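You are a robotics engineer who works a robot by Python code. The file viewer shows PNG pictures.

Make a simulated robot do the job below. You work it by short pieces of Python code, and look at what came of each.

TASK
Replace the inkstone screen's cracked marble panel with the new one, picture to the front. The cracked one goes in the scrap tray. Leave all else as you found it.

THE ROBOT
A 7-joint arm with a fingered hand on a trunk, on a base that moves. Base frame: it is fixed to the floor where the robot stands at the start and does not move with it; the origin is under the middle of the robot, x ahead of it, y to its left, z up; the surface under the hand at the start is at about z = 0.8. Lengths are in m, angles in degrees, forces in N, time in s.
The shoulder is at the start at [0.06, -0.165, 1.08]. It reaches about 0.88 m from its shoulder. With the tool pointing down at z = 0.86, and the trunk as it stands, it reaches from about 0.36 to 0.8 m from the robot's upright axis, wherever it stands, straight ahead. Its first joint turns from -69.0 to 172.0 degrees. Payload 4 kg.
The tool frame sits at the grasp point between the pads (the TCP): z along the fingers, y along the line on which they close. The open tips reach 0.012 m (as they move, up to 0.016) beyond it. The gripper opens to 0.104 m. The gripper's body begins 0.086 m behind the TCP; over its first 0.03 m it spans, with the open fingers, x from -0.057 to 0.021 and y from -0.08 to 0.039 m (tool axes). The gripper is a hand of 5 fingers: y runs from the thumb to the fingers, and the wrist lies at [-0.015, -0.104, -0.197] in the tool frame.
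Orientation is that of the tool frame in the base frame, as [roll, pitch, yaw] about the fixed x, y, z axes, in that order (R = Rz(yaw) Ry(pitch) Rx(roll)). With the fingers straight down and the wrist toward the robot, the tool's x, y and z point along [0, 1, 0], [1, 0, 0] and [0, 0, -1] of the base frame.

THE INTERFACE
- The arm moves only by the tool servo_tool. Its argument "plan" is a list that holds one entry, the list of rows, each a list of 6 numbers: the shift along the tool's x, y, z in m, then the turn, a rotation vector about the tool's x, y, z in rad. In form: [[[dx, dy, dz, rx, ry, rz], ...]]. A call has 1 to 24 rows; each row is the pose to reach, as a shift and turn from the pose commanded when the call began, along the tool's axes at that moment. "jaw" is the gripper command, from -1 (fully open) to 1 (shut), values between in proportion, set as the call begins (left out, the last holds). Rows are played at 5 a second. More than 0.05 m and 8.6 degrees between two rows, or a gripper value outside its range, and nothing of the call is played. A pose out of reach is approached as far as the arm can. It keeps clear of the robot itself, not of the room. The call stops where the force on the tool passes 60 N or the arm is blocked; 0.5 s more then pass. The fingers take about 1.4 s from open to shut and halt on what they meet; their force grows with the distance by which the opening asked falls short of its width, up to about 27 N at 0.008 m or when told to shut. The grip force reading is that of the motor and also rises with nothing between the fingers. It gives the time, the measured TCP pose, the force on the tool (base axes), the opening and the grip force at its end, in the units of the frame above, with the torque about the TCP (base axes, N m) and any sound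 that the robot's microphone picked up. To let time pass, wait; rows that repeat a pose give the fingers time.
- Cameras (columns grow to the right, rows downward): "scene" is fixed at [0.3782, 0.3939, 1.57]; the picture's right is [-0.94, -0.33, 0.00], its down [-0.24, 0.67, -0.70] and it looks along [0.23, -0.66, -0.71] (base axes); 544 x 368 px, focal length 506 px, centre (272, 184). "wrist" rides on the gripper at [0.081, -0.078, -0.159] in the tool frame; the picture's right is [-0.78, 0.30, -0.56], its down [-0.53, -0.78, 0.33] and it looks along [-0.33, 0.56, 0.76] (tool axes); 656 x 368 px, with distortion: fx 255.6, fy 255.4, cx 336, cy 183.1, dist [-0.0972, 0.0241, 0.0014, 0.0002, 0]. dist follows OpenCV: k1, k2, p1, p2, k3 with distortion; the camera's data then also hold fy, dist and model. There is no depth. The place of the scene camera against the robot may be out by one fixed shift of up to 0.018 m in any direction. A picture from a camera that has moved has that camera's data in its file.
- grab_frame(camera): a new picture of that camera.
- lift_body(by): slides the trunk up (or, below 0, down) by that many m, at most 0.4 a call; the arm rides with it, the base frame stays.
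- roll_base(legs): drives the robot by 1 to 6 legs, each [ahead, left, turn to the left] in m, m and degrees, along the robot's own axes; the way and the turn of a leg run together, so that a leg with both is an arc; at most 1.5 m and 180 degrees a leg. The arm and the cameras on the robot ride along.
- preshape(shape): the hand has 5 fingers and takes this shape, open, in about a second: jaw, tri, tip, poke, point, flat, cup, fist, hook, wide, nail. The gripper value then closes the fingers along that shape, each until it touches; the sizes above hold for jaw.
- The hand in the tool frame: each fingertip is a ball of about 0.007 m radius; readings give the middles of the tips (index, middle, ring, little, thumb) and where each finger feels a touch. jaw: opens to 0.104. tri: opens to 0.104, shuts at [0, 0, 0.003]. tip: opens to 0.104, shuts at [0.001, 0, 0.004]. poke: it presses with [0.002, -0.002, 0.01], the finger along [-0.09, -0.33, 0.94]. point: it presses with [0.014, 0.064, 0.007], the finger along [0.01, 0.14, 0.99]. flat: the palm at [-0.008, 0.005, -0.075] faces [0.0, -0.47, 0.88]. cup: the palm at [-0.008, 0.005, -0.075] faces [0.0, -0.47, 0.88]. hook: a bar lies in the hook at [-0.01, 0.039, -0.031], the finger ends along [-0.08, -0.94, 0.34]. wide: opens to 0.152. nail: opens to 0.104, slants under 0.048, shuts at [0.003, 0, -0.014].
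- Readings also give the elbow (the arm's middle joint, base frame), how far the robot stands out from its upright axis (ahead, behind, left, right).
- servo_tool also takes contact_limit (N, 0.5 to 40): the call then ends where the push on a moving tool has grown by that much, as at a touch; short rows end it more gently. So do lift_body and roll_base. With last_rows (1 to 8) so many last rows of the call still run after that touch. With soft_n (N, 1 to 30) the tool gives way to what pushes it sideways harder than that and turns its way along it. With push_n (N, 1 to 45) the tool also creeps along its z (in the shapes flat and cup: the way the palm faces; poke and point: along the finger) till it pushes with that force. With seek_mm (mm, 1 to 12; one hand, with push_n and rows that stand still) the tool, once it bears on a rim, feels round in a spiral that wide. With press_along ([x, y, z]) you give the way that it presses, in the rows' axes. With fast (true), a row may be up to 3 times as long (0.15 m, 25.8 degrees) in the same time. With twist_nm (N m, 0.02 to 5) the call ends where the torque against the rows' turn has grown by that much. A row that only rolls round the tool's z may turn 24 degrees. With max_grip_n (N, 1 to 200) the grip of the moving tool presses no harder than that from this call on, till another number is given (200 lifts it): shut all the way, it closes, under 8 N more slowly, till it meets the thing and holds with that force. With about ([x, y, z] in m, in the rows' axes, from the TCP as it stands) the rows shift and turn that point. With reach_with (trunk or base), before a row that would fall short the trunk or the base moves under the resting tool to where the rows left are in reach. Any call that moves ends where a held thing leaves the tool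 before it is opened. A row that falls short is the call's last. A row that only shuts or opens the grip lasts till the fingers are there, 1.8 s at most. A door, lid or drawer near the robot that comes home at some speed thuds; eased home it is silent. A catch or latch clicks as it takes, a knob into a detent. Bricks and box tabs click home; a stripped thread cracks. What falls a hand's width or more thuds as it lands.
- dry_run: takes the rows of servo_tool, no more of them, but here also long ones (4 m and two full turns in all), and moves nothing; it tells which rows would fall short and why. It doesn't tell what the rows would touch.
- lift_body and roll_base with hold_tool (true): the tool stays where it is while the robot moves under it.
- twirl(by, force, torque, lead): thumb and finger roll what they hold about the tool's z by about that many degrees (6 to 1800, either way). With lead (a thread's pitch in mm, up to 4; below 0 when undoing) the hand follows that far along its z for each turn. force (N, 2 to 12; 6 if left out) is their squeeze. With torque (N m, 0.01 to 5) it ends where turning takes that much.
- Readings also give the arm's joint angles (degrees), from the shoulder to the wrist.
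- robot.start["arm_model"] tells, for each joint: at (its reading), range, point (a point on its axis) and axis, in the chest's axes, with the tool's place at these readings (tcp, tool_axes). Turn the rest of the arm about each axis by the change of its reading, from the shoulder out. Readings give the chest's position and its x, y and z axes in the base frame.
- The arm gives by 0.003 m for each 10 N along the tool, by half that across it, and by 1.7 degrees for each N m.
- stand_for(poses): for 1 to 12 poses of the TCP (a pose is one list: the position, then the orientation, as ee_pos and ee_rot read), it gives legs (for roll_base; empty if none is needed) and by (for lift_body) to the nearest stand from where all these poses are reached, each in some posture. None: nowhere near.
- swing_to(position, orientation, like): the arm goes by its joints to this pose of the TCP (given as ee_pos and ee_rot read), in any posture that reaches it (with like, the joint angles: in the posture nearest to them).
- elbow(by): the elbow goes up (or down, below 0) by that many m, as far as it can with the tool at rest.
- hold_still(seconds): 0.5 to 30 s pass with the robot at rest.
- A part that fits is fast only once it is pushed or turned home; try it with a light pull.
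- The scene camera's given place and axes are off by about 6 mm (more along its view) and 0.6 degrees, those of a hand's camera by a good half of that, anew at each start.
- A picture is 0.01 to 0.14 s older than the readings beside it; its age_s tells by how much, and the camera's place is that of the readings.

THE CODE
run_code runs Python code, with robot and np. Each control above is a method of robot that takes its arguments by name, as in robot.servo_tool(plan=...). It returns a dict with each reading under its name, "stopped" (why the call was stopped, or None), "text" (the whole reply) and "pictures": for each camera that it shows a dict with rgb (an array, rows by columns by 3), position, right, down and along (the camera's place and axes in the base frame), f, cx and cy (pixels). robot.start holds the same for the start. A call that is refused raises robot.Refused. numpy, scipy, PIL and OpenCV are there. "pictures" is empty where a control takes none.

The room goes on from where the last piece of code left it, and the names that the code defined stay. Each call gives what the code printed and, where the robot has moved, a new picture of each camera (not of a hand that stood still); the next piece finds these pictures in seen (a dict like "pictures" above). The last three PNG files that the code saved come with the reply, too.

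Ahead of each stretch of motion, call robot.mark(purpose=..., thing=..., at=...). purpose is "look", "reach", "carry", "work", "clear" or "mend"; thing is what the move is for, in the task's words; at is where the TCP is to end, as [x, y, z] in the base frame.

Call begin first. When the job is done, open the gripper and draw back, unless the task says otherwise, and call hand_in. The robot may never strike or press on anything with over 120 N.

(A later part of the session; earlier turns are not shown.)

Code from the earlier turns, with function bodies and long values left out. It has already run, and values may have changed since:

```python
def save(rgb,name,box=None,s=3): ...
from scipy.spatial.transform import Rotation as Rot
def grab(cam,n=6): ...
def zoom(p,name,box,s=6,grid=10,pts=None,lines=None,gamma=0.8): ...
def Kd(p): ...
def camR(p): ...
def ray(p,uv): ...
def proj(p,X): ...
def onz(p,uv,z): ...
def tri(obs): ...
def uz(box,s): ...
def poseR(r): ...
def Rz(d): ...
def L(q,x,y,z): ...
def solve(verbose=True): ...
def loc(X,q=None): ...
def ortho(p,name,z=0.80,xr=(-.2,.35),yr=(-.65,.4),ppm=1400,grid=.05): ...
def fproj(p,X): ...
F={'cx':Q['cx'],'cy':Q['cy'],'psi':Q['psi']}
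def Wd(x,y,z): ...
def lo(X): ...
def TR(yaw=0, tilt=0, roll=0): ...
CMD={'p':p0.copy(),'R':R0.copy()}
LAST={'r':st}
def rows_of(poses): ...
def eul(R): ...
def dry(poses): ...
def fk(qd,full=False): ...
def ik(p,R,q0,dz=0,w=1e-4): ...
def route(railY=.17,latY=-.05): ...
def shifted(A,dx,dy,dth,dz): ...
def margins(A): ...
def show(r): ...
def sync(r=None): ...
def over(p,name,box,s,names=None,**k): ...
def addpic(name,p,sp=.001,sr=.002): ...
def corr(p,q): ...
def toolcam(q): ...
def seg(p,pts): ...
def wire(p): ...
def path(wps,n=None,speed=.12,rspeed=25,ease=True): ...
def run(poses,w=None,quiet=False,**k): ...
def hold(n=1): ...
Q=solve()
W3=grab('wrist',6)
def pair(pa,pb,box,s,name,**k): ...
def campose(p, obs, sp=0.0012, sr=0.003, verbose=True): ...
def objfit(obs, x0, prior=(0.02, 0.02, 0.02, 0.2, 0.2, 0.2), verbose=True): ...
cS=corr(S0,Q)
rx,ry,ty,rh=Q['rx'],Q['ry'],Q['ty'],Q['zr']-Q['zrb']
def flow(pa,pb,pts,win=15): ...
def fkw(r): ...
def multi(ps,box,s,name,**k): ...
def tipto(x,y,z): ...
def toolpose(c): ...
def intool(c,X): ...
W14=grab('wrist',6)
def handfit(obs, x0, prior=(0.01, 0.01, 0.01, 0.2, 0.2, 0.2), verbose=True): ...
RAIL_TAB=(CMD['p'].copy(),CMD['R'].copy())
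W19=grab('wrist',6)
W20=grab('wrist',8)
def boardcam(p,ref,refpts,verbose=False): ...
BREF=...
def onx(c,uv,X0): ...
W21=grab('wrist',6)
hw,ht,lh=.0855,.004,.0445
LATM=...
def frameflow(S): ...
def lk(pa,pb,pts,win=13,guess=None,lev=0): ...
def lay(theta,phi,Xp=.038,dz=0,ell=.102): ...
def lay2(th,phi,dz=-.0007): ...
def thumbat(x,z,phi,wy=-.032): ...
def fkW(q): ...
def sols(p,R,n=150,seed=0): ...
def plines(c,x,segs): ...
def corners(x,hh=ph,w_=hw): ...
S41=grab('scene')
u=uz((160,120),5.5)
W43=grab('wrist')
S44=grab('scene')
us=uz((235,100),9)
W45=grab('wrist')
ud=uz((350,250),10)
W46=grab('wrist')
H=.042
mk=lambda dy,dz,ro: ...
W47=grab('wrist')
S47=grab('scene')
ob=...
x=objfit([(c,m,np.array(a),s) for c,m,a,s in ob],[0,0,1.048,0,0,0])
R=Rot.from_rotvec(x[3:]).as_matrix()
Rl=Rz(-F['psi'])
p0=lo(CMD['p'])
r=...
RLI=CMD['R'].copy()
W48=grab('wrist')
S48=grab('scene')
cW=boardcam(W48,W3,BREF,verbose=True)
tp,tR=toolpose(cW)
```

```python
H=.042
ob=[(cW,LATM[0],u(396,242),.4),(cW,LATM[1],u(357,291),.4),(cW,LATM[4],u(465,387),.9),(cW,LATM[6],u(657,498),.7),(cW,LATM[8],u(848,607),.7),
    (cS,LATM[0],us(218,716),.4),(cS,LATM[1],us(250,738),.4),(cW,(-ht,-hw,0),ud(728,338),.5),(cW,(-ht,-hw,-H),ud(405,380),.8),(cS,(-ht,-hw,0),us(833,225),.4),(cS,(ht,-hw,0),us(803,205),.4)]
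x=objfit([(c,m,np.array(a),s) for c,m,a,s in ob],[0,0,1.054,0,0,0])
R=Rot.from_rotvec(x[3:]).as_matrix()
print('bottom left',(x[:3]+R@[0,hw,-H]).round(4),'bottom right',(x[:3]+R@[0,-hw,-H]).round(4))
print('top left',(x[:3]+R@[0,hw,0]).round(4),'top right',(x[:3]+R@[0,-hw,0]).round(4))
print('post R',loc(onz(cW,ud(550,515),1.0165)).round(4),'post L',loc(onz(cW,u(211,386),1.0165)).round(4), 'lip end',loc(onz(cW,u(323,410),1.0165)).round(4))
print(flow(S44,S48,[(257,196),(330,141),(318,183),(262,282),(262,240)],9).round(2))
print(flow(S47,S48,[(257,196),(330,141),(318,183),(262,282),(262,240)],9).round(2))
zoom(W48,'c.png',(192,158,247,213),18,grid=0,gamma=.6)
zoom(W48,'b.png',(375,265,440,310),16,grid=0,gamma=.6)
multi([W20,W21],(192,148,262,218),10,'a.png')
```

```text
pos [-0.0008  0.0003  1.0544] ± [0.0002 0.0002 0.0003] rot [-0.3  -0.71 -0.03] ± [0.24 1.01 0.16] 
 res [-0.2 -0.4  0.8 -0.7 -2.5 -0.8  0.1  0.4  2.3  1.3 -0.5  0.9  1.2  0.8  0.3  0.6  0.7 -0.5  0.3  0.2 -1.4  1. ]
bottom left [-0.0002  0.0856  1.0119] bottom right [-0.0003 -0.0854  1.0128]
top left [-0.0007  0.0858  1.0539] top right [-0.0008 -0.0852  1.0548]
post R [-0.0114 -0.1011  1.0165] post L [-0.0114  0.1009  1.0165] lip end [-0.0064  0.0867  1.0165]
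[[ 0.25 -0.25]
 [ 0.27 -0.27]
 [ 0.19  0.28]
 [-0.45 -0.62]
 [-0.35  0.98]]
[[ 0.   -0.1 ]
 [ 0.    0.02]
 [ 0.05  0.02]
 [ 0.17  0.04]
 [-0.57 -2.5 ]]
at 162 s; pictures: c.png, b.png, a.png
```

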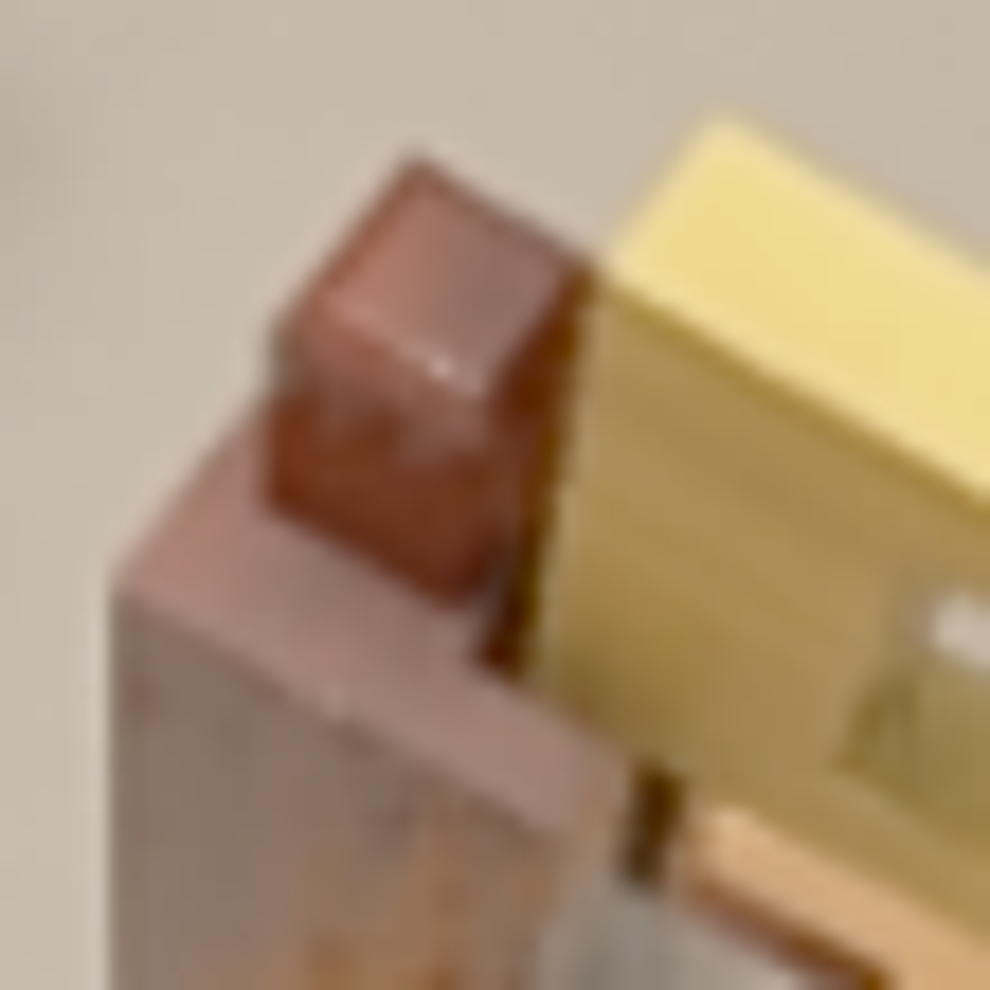

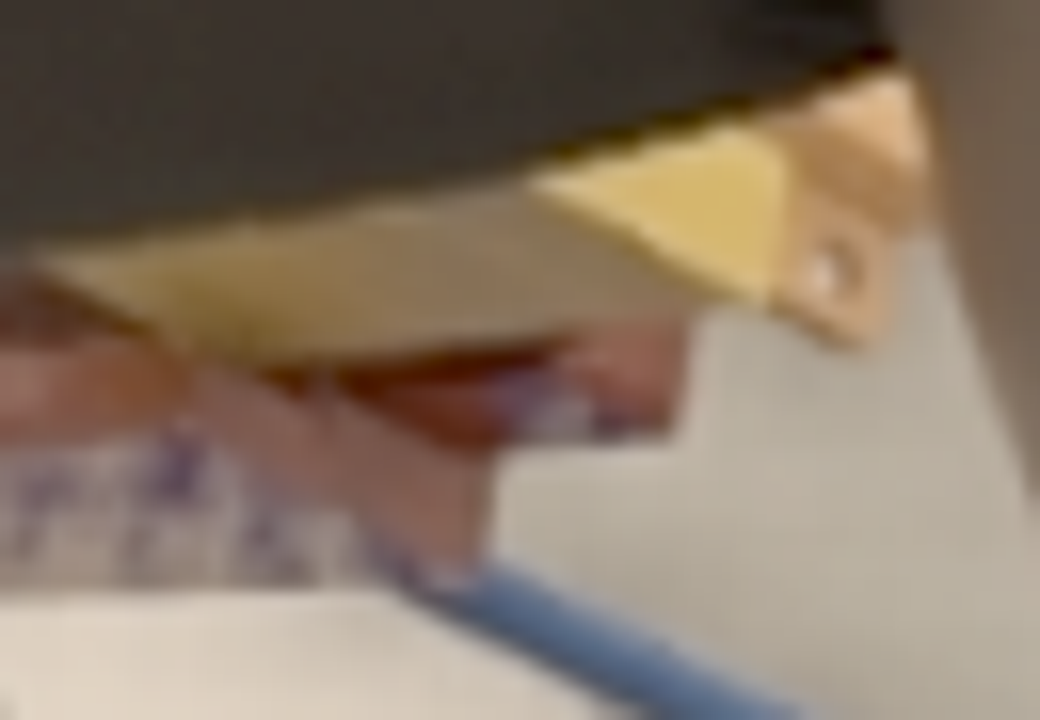

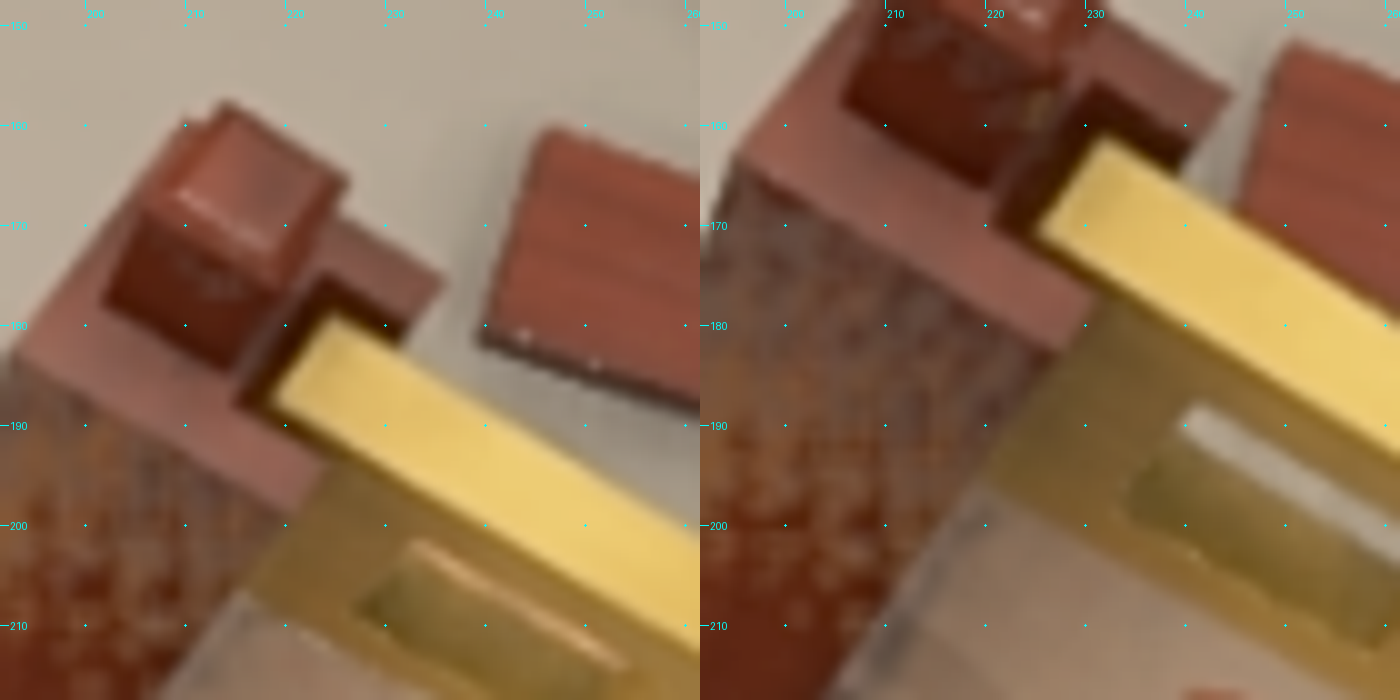

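```python
robot.mark(purpose='carry',thing='lattice',at=Wd(.0002,.0006,1.013).tolist())
p0=lo(CMD['p'])
r=run([(Wd(p0[0],p0[1],p0[2]-dz),RLI) for dz in (0.0003,.001,.002)],w=0,max_grip_n=16,contact_limit=2.5)
W49=grab('wrist'); S49=grab('scene')
pts=[u(396,242),u(357,291),u(465,392),u(657,500),ud(728,338),ud(590,265)]
print(lk(W48,W49,pts,9).round(2))
cW=boardcam(W49,W3,BREF,verbose=True); tp,tR=toolpose(cW); print(loc(tp))
zoom(W49,'a.png',(160,120,360,260),5.5,grid=0)
zoom(S49,'b.png',(235,100,345,215),9,grid=0)
zoom(W49,'c.png',(350,250,450,320),10,grid=0)
```

```text
t 163.3 stopped: stopped in row 3: the force on the tool changed by as much as was asked; the commanded pose now lies on the row's line, as far along as the tool got | loc [ 0.0009 -0.0008  1.0519] rot [8.   0.04 1.97] | F [-0.9 -2.   0.4] T [ 0.013 -0.006 -0.07 ] | w 0.0039 g 16.1
     fingertips: [[0.0079, 0.0088, 0.0026], [-0.0081, 0.0081, 0.0042], [-0.0252, -0.0043, -0.0653], [-0.0366, -0.0057, -0.069], [-0.0003, -0.0092, 0.0032]]
     touch: [[0.0081, 0.0039, 0.0023], [-0.0078, 0.0032, 0.0043], -, -, [-0.0003, -0.0038, 0.0028]]
     joint angles: [-7.6, 123.8, 10.2, 101.2, 106.2, -50.1, 40.8]
     joints allow a turn about the tool's z of: [130.0, -130.0]
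     chest position: [0.0021, 0.196, 1.0768]
     stopped in row 3: the force on the tool changed by as much as was asked; the commanded pose now lies on the row's line, as far along as the tool got
     cmd [ 0.0009 -0.0008  1.0519]
[[-0.06 -1.15]
 [-0.19 -0.69]
 [-0.58 -0.62]
 [-0.2  -0.63]
 [ 0.36 -0.12]
 [ 0.45 -0.33]]
cam shift [-0.0004  0.0007 -0.0007  0.0021  0.0006  0.0007] res [-0.2  0.2  0.3  0.4  0.6  0.2 -0.4 -0.5 -0.2 -0.4 -0.5  0.   0.3 -0.  -0.1 -0. ]
[ 0.0016 -0.0004  1.049 ]
at 163 s; pictures: scene, wrist, a.png, b.png, c.png
```

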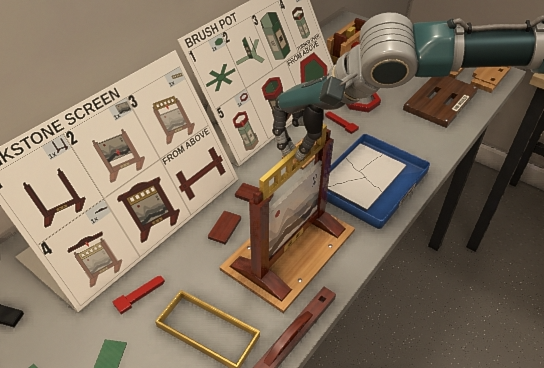

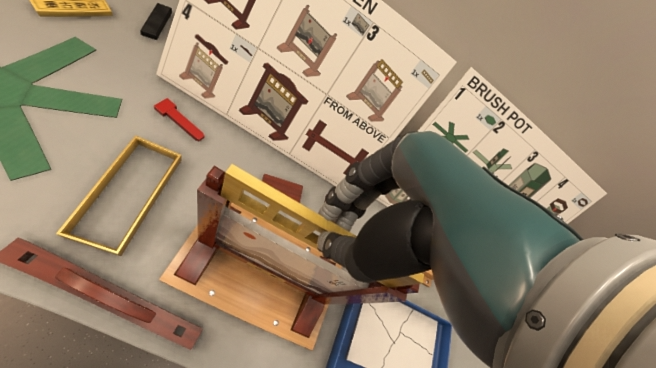

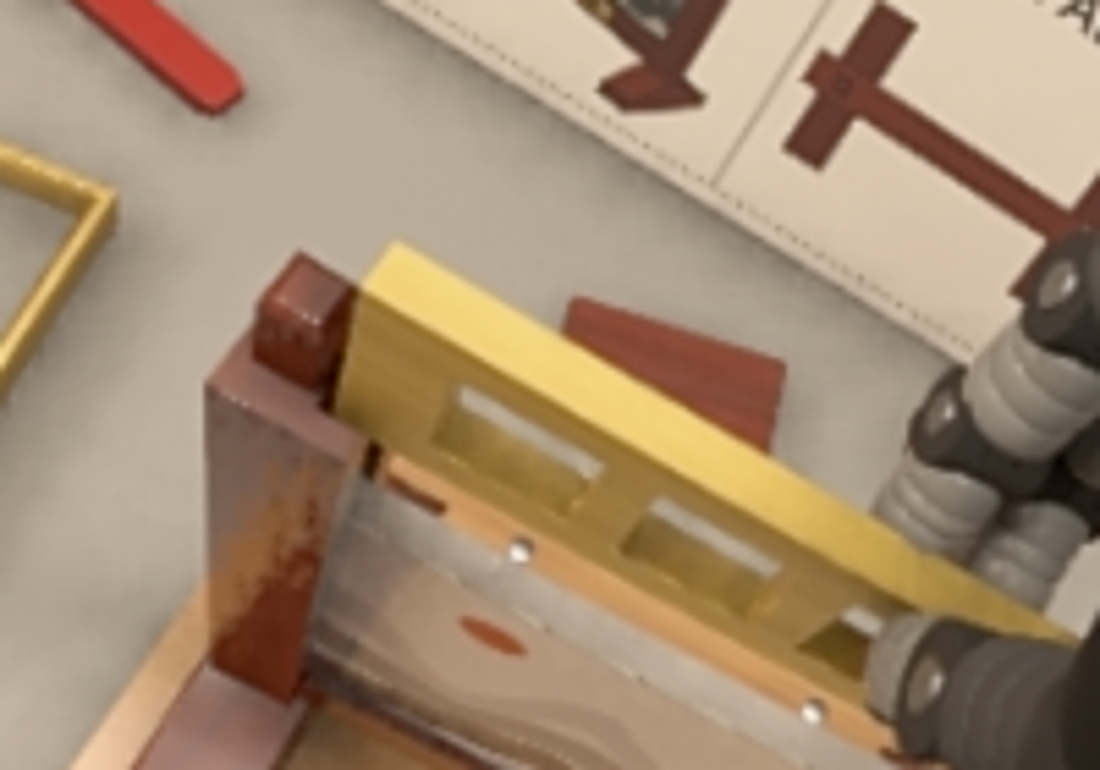

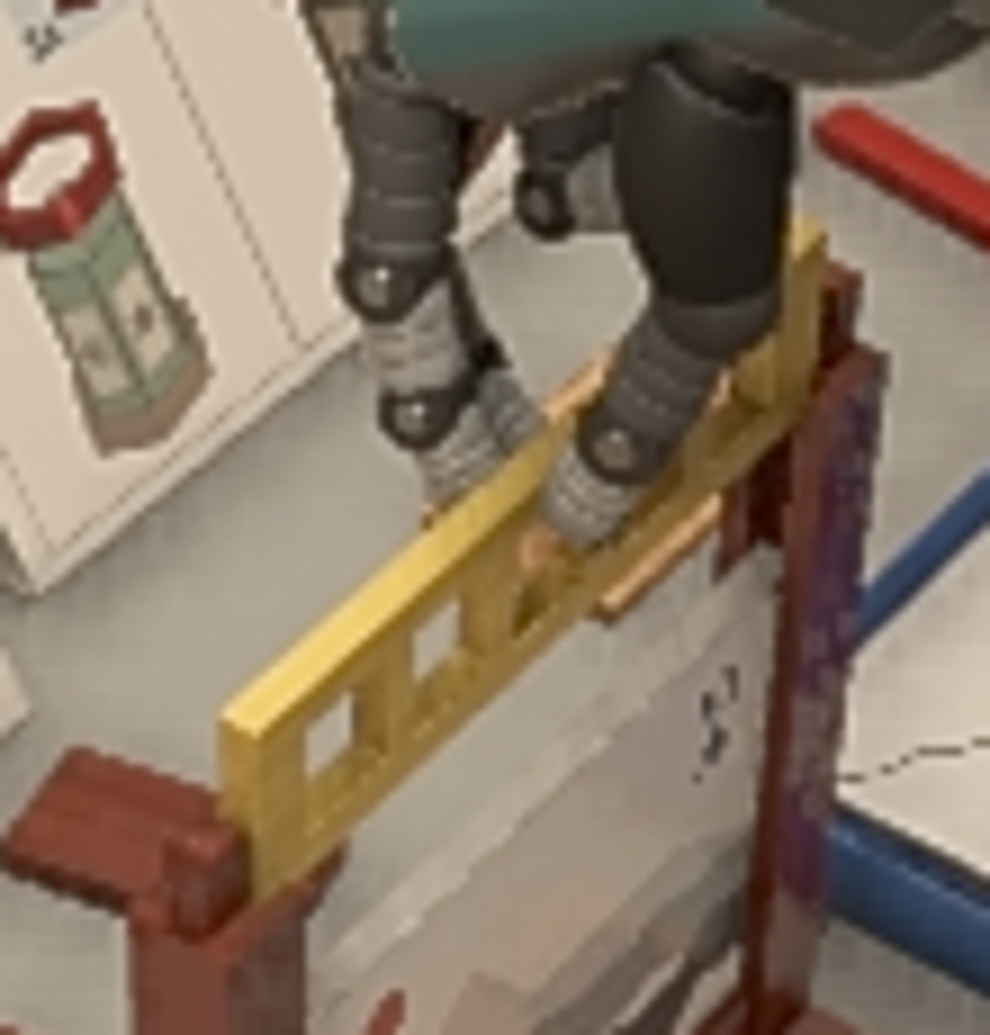

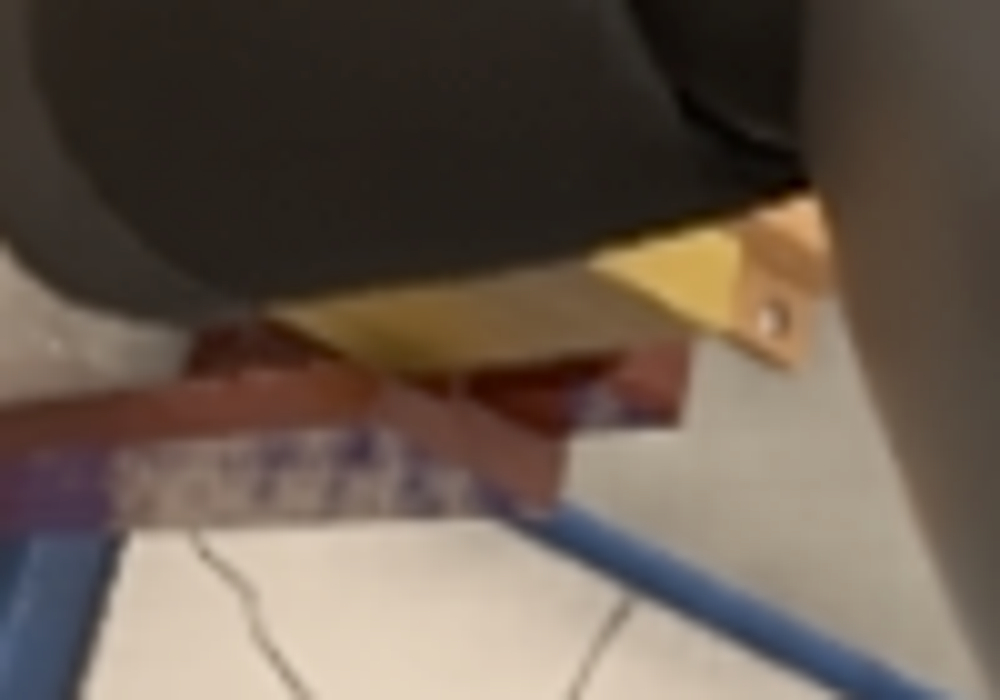

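```python
ob48=ob
P48=[u(396,242),u(357,291),u(465,387),u(657,498),u(848,607),ud(728,338),ud(405,380)]
M48=[LATM[0],LATM[1],LATM[4],LATM[6],LATM[8],(-ht,-hw,0),(-ht,-hw,-H)]
dW=lk(W48,W49,P48,7); print(dW.round(2))
Q48=[us(218,716),us(250,738),us(833,225),us(803,205)]; N48=[LATM[0],LATM[1],(-ht,-hw,0),(ht,-hw,0)]
dS=lk(S48,S49,Q48,5); print(dS.round(2))
cW48=boardcam(W48,W3,BREF)
for (c,dw,ds) in ((cW48,0*dW,0*dS),(cW,dW,dS)):
    o=[(c,m,np.array(p)+d,.5) for m,p,d in zip(M48[:6],P48,dw)]+[(cS,m,np.array(p)+d,.5) for m,p,d in zip(N48[:3],Q48,ds)]
    x=objfit(o,[0,0,1.054,0,0,0]); R=Rot.from_rotvec(x[3:]).as_matrix()
    print('bottom left',(x[:3]+R@[0,hw,-H]).round(4),'bottom right',(x[:3]+R@[0,-hw,-H]).round(4))
print(flow(S48,S49,[(257,196),(330,141),(318,183)],9).round(2))
multi([W48,W49],(195,160,245,212),14,'a.png')
multi([W48,W49],(378,268,428,304),14,'b.png')
print(LAST['r']['text'])
```

```text
[[-0.07 -1.14]
 [-0.14 -0.65]
 [-0.55 -0.89]
 [-0.29 -0.78]
 [-0.04 -0.31]
 [ 0.06 -0.28]
 [ 0.18 -0.34]]
[[-0.   -0.08]
 [ 0.04 -0.01]
 [-0.46  0.28]
 [-0.02 -1.52]]
pos [-0.0005  0.0002  1.0537] ± [0.0003 0.0002 0.0004] rot [-0.43 -2.74 -0.02] ± [0.32 1.72 0.19] 
 res [ 0.3  0.2  1.1  0.2 -3.6 -1.8  0.6 -0.   3.4  0.9 -0.4  0.1 -0.6  1.1  0.7  1.3 -0.   0.5]
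bottom left [0.0016 0.0854 1.0111] bottom right [ 0.0015 -0.0856  1.0124]
pos [-0.0001 -0.0004  1.0523] ± [0.0003 0.0002 0.0004] rot [-0.05 -2.09  0.04] ± [0.32 1.72 0.19] 
 res [-0.   0.4  0.8 -0.6 -3.2 -1.6  0.9  0.3  3.4  0.6 -0.3 -0.1 -0.4  1.5  0.9  1.5  0.6  1.2]
bottom left [0.0014 0.085  1.0102] bottom right [ 0.0015 -0.086   1.0104]
[[ 0.01  0.01]
 [-0.02 -0.01]
 [ 0.01 -0.01]]
t: 163.3
ee_pos: [0.5309, -0.1746, 1.0519]
ee_rot: [179.9, -8.0, 73.3]
wrist_force: [-1.5, -1.6, 0.4]
wrist_torque: [0.01, -0.01, -0.07]
gripper_width: 0.0039
gripper_force: 16.1
shape: tri
fingertips: [[0.0079, 0.0088, 0.0026], [-0.0081, 0.0081, 0.0042], [-0.0252, -0.0043, -0.0653], [-0.0366, -0.0057, -0.069], [-0.0003, -0.0092, 0.0032]]
touch: [[0.0081, 0.0039, 0.0023], [-0.0078, 0.0032, 0.0043], -, -, [-0.0003, -0.0038, 0.0028]]
joint angles: [-7.6, 123.8, 10.2, 101.2, 106.2, -50.1, 40.8]
elbow: [0.102, -0.2433, 1.2655]
joints allow a turn about the tool's z of: [130.0, -130.0]
trunk travel left (down, up): [-0.572, 0.338]
robot x, y, heading: [-0.0035, 0.2002, -0.0]
stands out: [0.577, 0.24, 0.24, 0.526]
chest position: [0.0021, 0.196, 1.0768]
chest axes: [[1.0, -0.0021, -0.0014], [0.0021, 1.0, 0.0042], [0.0014, -0.0042, 1.0]]
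stopped in row 3: the force on the tool changed by as much as was asked; the commanded pose now lies on the row's line, as far along as the tool got
at 163 s; pictures: a.png, b.png
```

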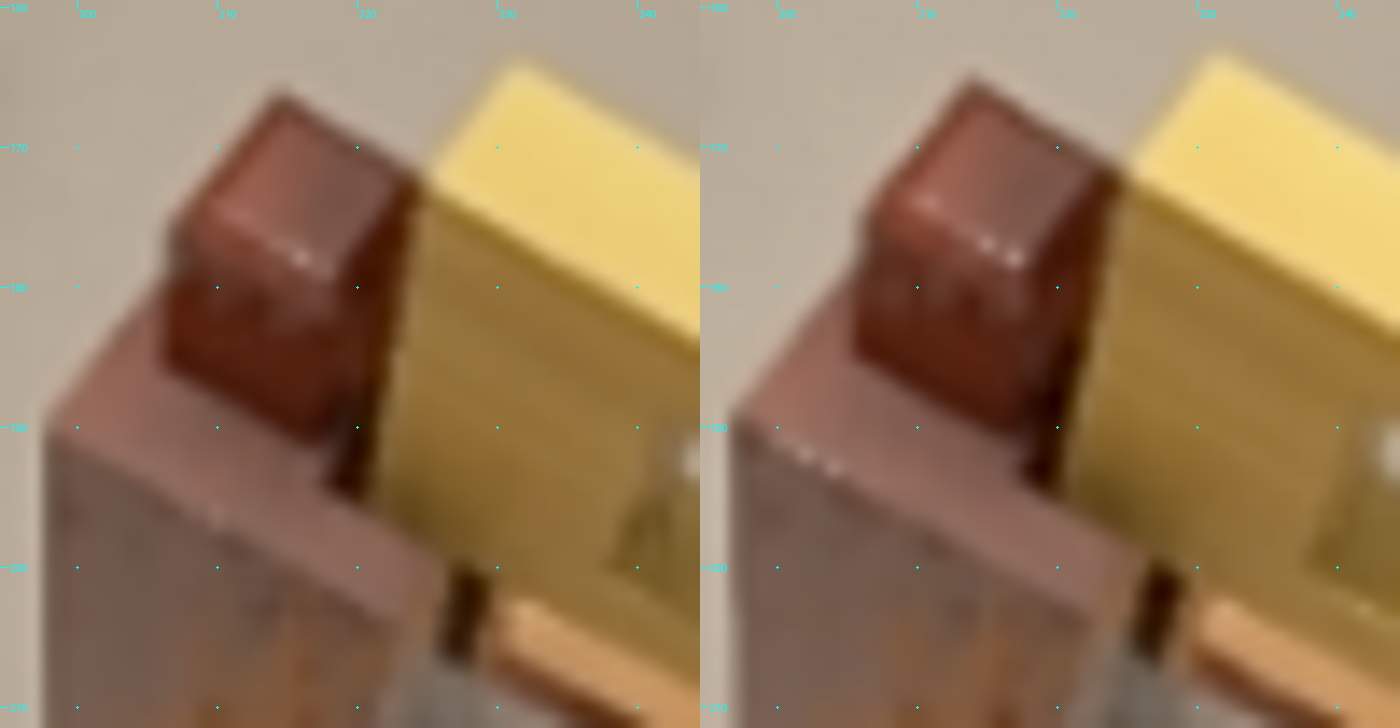

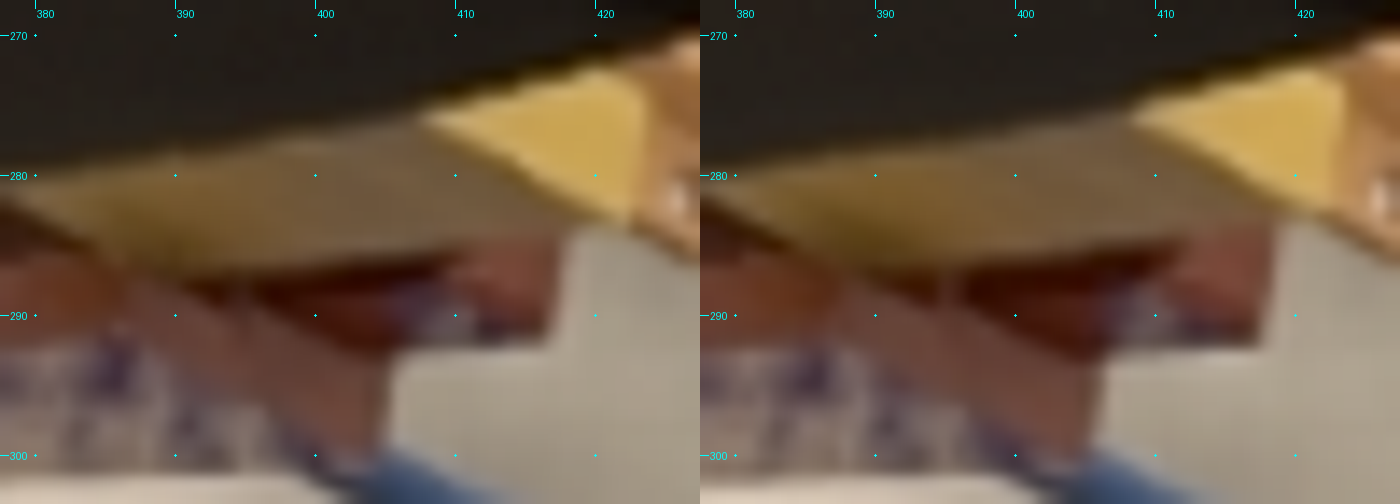

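```python
p0=lo(CMD['p']); Rc=CMD['R'].copy()
P=[(Wd(p0[0]-.0003,p0[1]-.0008,p0[2]),Rc),(Wd(p0[0]-.0003,p0[1]-.0010,p0[2]-.0005),Rc)]+[(Wd(p0[0]-.0003,p0[1]-.0010,p0[2]-dz),Rc) for dz in np.linspace(.002,.0385,15)]
r=run(P,contact_limit=4)
W50=grab('wrist'); S50=grab('scene')
cW=boardcam(W50,W3,BREF,verbose=True); tp,tR=toolpose(cW); print(loc(tp))
zoom(W50,'a.png',(160,120,360,260),5.5,grid=0)
zoom(S50,'b.png',(235,100,345,215),9,grid=0)
zoom(W50,'c.png',(350,250,450,320),10,grid=0)
```

```text
t 167.1 stopped: None | loc [ 0.0002 -0.0009  1.0133] rot [7.9  0.06 2.27] | F [ 1.7 -0.6  1.6] T [ 0.003 -0.041  0.02 ] | w 0.004 g 15.9
     fingertips: [[0.0079, 0.0088, 0.0026], [-0.0087, 0.0075, 0.0029], [-0.0252, -0.0043, -0.0653], [-0.0366, -0.0057, -0.069], [-0.0003, -0.0092, 0.0032]]
     touch: [[0.0077, 0.0037, 0.0031], [-0.0093, 0.0035, 0.003], -, -, [-0.0007, -0.0047, 0.003]]
     joint angles: [-8.9, 122.0, 7.4, 104.3, 101.0, -45.8, 44.4]
     joints allow a turn about the tool's z of: [140.0, -140.0]
     chest position: [0.0028, 0.1962, 1.0768]
     cmd [ 0.0006 -0.0018  1.0134]
cam shift [ 0.0003 -0.0002 -0.0012  0.0002 -0.001   0.0006] res [-0.2  0.3  0.2  0.5  0.6  0.1 -0.4 -0.5 -0.1 -0.3 -0.4 -0.1  0.4 -0.1 -0.2 -0. ]
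[ 0.0014 -0.0001  1.0116]
at 167 s; pictures: scene, wrist, a.png, b.png, c.png
```

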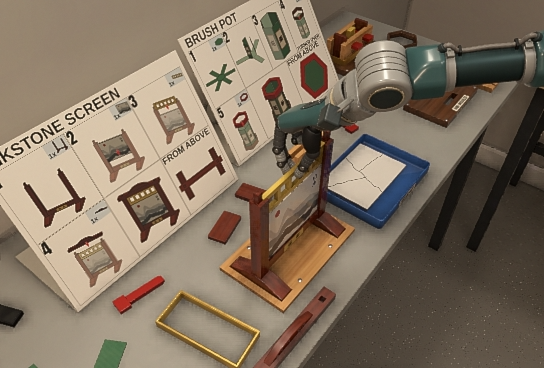

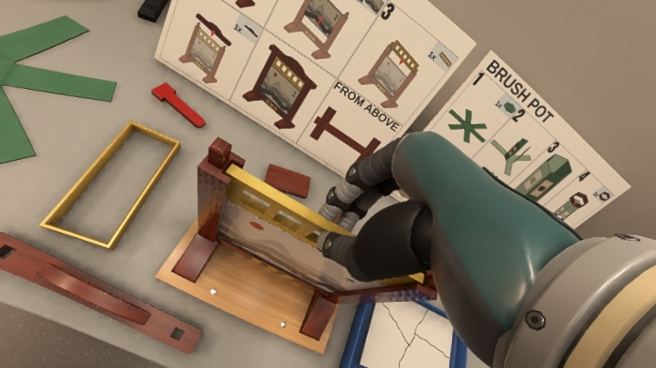

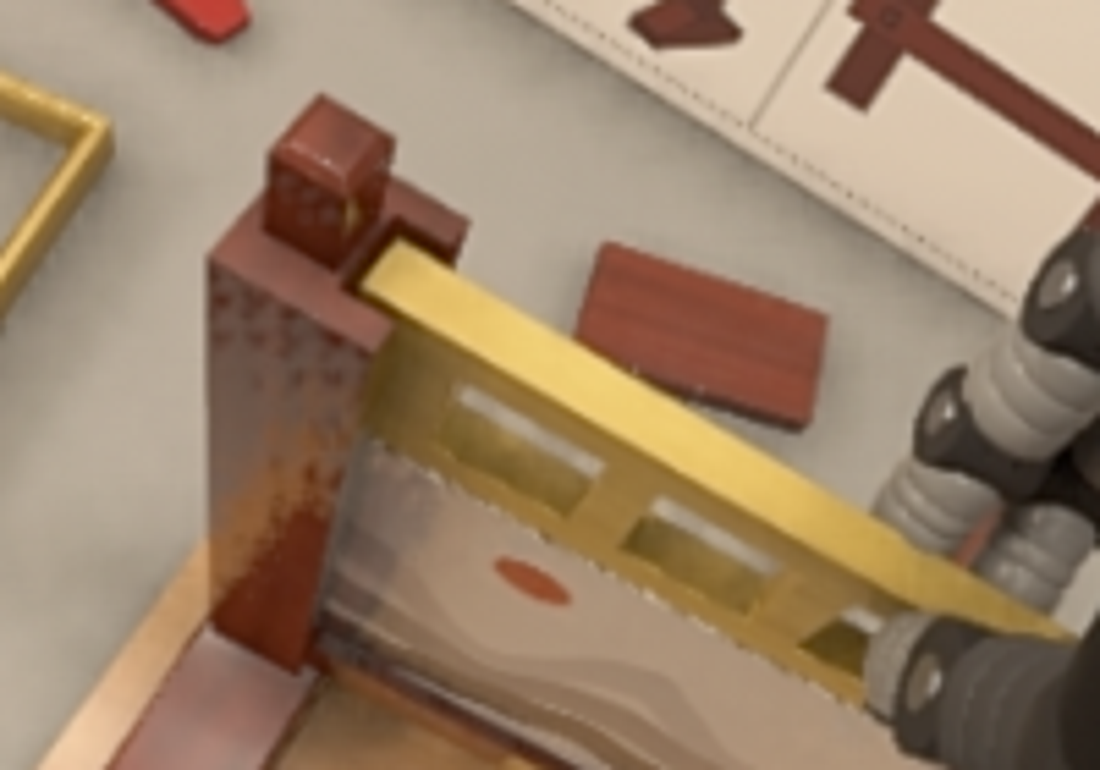

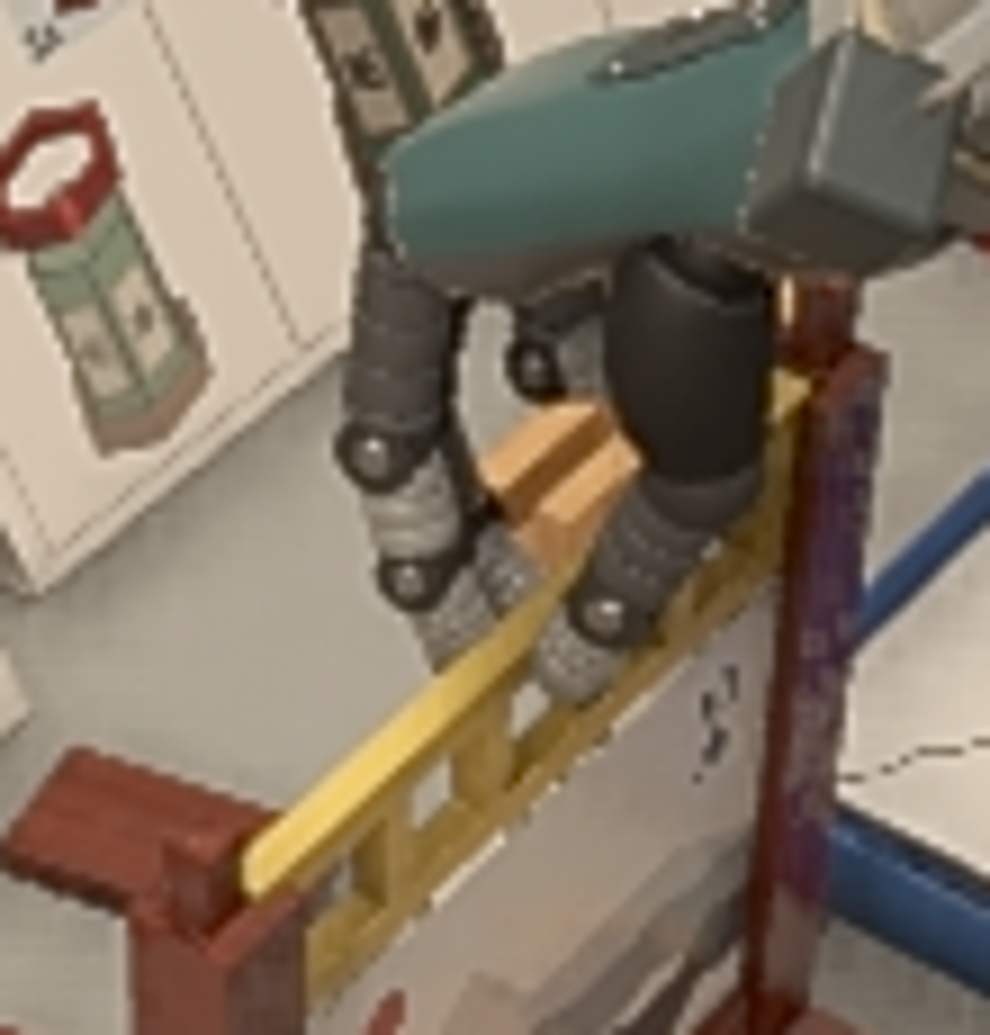

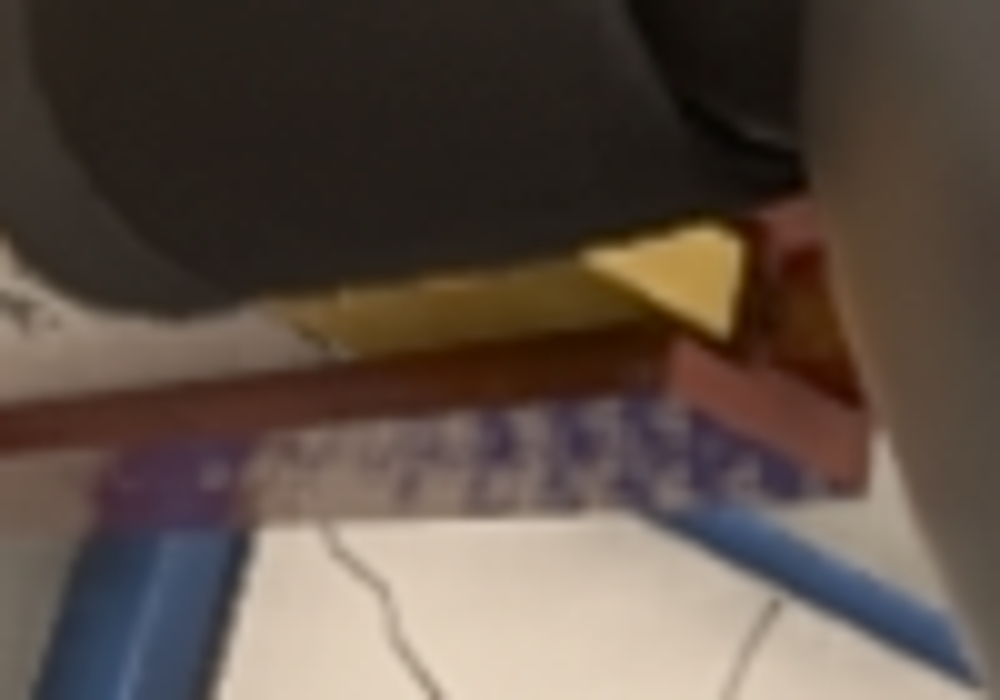

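```python
print(RAIL_TAB, lo(RAIL_TAB) if abs(RAIL_TAB[0])>.3 else '')
print(rx,ry,rh,ty)
zoom(W48,'a.png',(0,225,210,360),5.5,grid=0)
zoom(S50,'b.png',(235,275,355,368),9,grid=0)
multi([W14,W19],(135,100,400,300),3,'c.png')
```

```text
Traceback (most recent call last):
  File "code105", line 2, in <module>
    print(RAIL_TAB, lo(RAIL_TAB) if abs(RAIL_TAB[0])>.3 else '')
                                    ^^^^^^^^^^^^^^^^^^^
ValueError: The truth value of an array with more than one element is ambiguous. Use a.any() or a.all()
at 167 s; pictures: none, as the robot has not moved
```

```python
print(RAIL_TAB)
print(rx,ry,rh,ty)
zoom(W48,'a.png',(0,225,210,360),5.5,grid=0)
zoom(S50,'b.png',(235,275,355,368),9,grid=0)
multi([W14,W19],(135,100,400,300),3,'c.png')
```

```text
(array([0.4742, 0.007 , 0.8282]), array([[ 0.3206,  0.9472, -0.0027],
       [ 0.9472, -0.3206,  0.0028],
       [ 0.0017, -0.0035, -1.    ]]))
0.01267126988585903 0.11696662533922106 0.014132737338325319 0.09361390987626161
at 167 s; pictures: a.png, b.png, c.png
```

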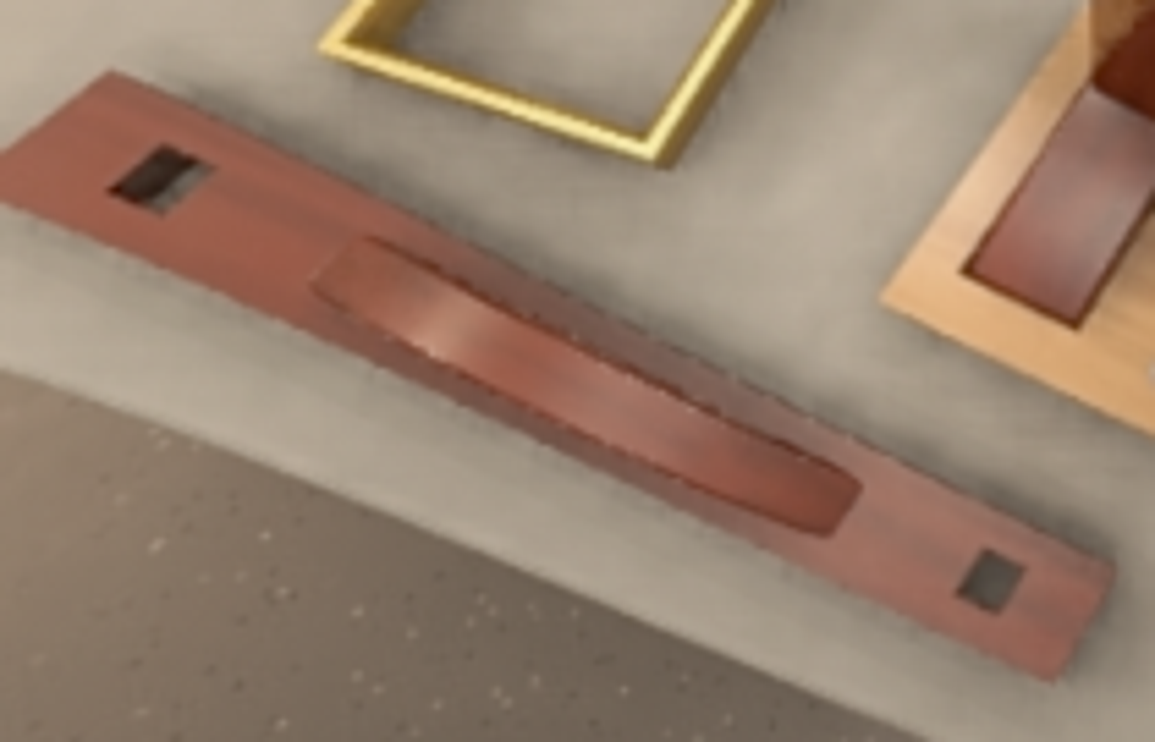

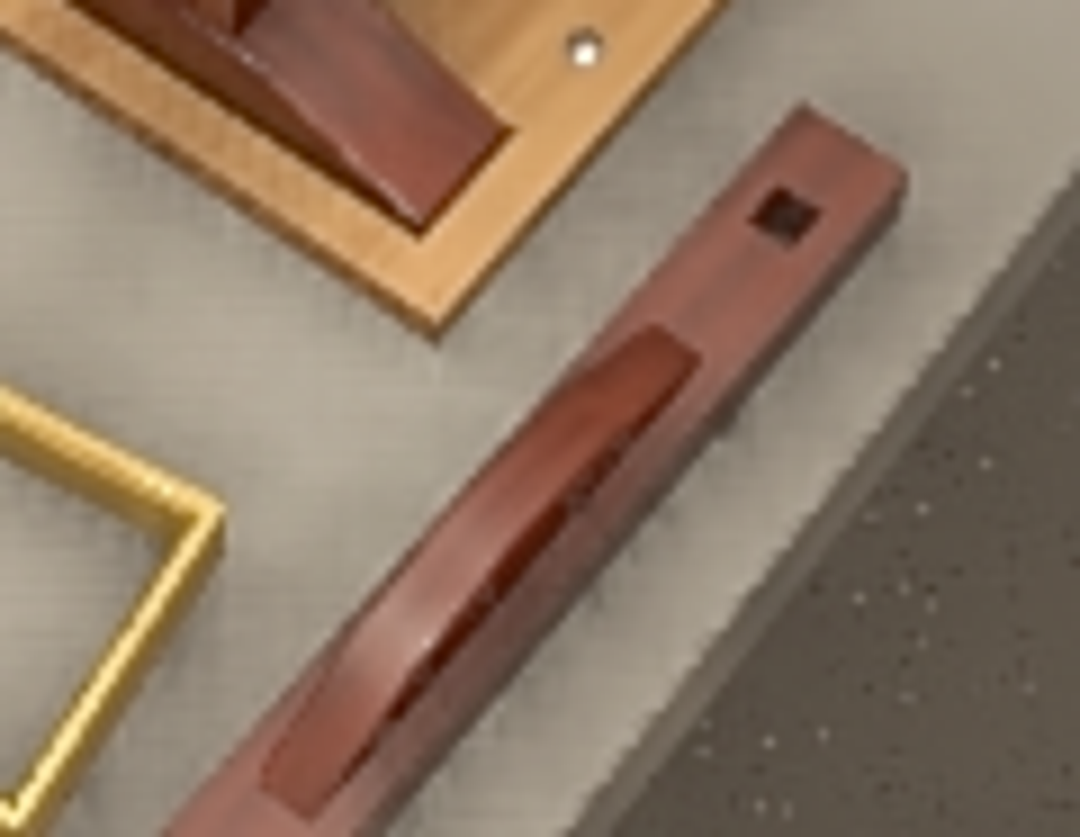

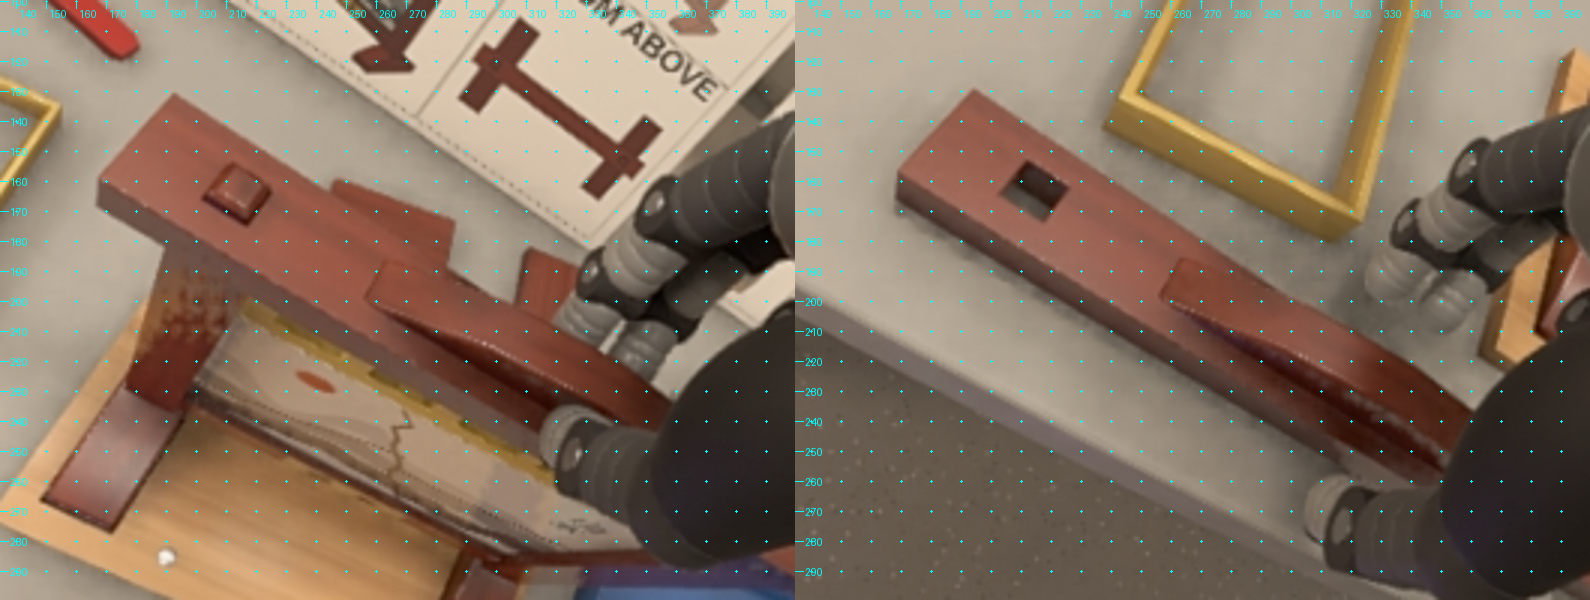

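```python
ur=uz((0,225),5.5); us2=uz((235,275),9)
ob=[(cW48,(0,ty,0),ur(162,179),.7),(cW48,(0,-ty,0),ur(991,580),.4),(cW48,(rx,ry,0),ur(111,68),.7),(cW48,(rx,-ry,0),ur(1114,564),.5),(cW48,(-rx,-ry,0),ur(1056,683),.5),
    (cS,(0,-ty,0),us2(786,215),.5),(cS,(rx,-ry,0),us2(803,100),.5),(cS,(-rx,-ry,0),us2(908,177),.5)]
xr=objfit([(c,m,np.array(a),s) for c,m,a,s in ob],[-.111,.154,.8152,0,0,0],prior=(.02,.02,.0006,.003,.003,.2))
print(lo(RAIL_TAB[0]), lo(L(Q,*xr[:3])))
p0=lo(CMD['p'])
RG=lo(RAIL_TAB[0])[:2]
wps=[(Wd(p0[0],p0[1],1.04),TR(2,0,6)),(Wd(-.04,.02,1.055),TR(1,0,3)),(Wd(-.095,.085,.99),TR(0)),(Wd(RG[0],RG[1],.89),TR(0)),(Wd(RG[0],RG[1],.853),TR(0))]
P=path(wps,speed=.13); print(len(P)); dry(P)
robot.mark(purpose='clear',thing='lattice',at=Wd(p0[0],p0[1],1.04).tolist())
r=run(hold(2),w=.034)
W51=grab('wrist'); zoom(W51,'a.png',(160,120,360,260),5.5,grid=0)
```

```text
pos [-0.1119  0.1545  0.8161] ± [0.0003 0.0003 0.0004] rot [-0.04 -0.01 -1.16] ± [0.16 0.17 0.13] 
 res [ 0.7  0.3  0.5  0.1  0.1  0.9  1.5  1.8 -1.2 -0.3 -1.1  1.3 -1.5  1.3 -1.  -0.2]
[-0.111   0.153   0.8282] [-0.1127  0.155   0.8161]
17
every row is in reach
fingertips at the last pose, as now bent (base frame): [[0.485, 0.013, 0.848], [0.479, -0.003, 0.848], [0.462, -0.014, 0.916], [0.457, -0.025, 0.921], [0.465, 0.011, 0.848]]
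t 169.0 stopped: None | loc [-0.0007 -0.0002  1.013 ] rot [7.9  0.16 2.28] | F [-0.4  0.1  0.8] T [ 0.006 -0.019 -0.01 ] | w 0.034 g 0.0
     mean force: [0.61, -0.37, 0.27]
     fingertips: [[0.0077, 0.0233, 0.0042], [-0.0093, 0.0234, 0.0038], [-0.0249, -0.0061, -0.0559], [-0.0368, -0.0083, -0.0629], [-0.0011, -0.0248, 0.0037]]
     joint angles: [-9.0, 122.0, 7.3, 104.4, 101.0, -45.8, 44.5]
     joints allow a turn about the tool's z of: [140.0, -140.0]
     chest position: [0.0024, 0.1965, 1.0768]
     cmd [ 0.0006 -0.0018  1.0134]
at 169 s; pictures: scene, wrist, a.png
```

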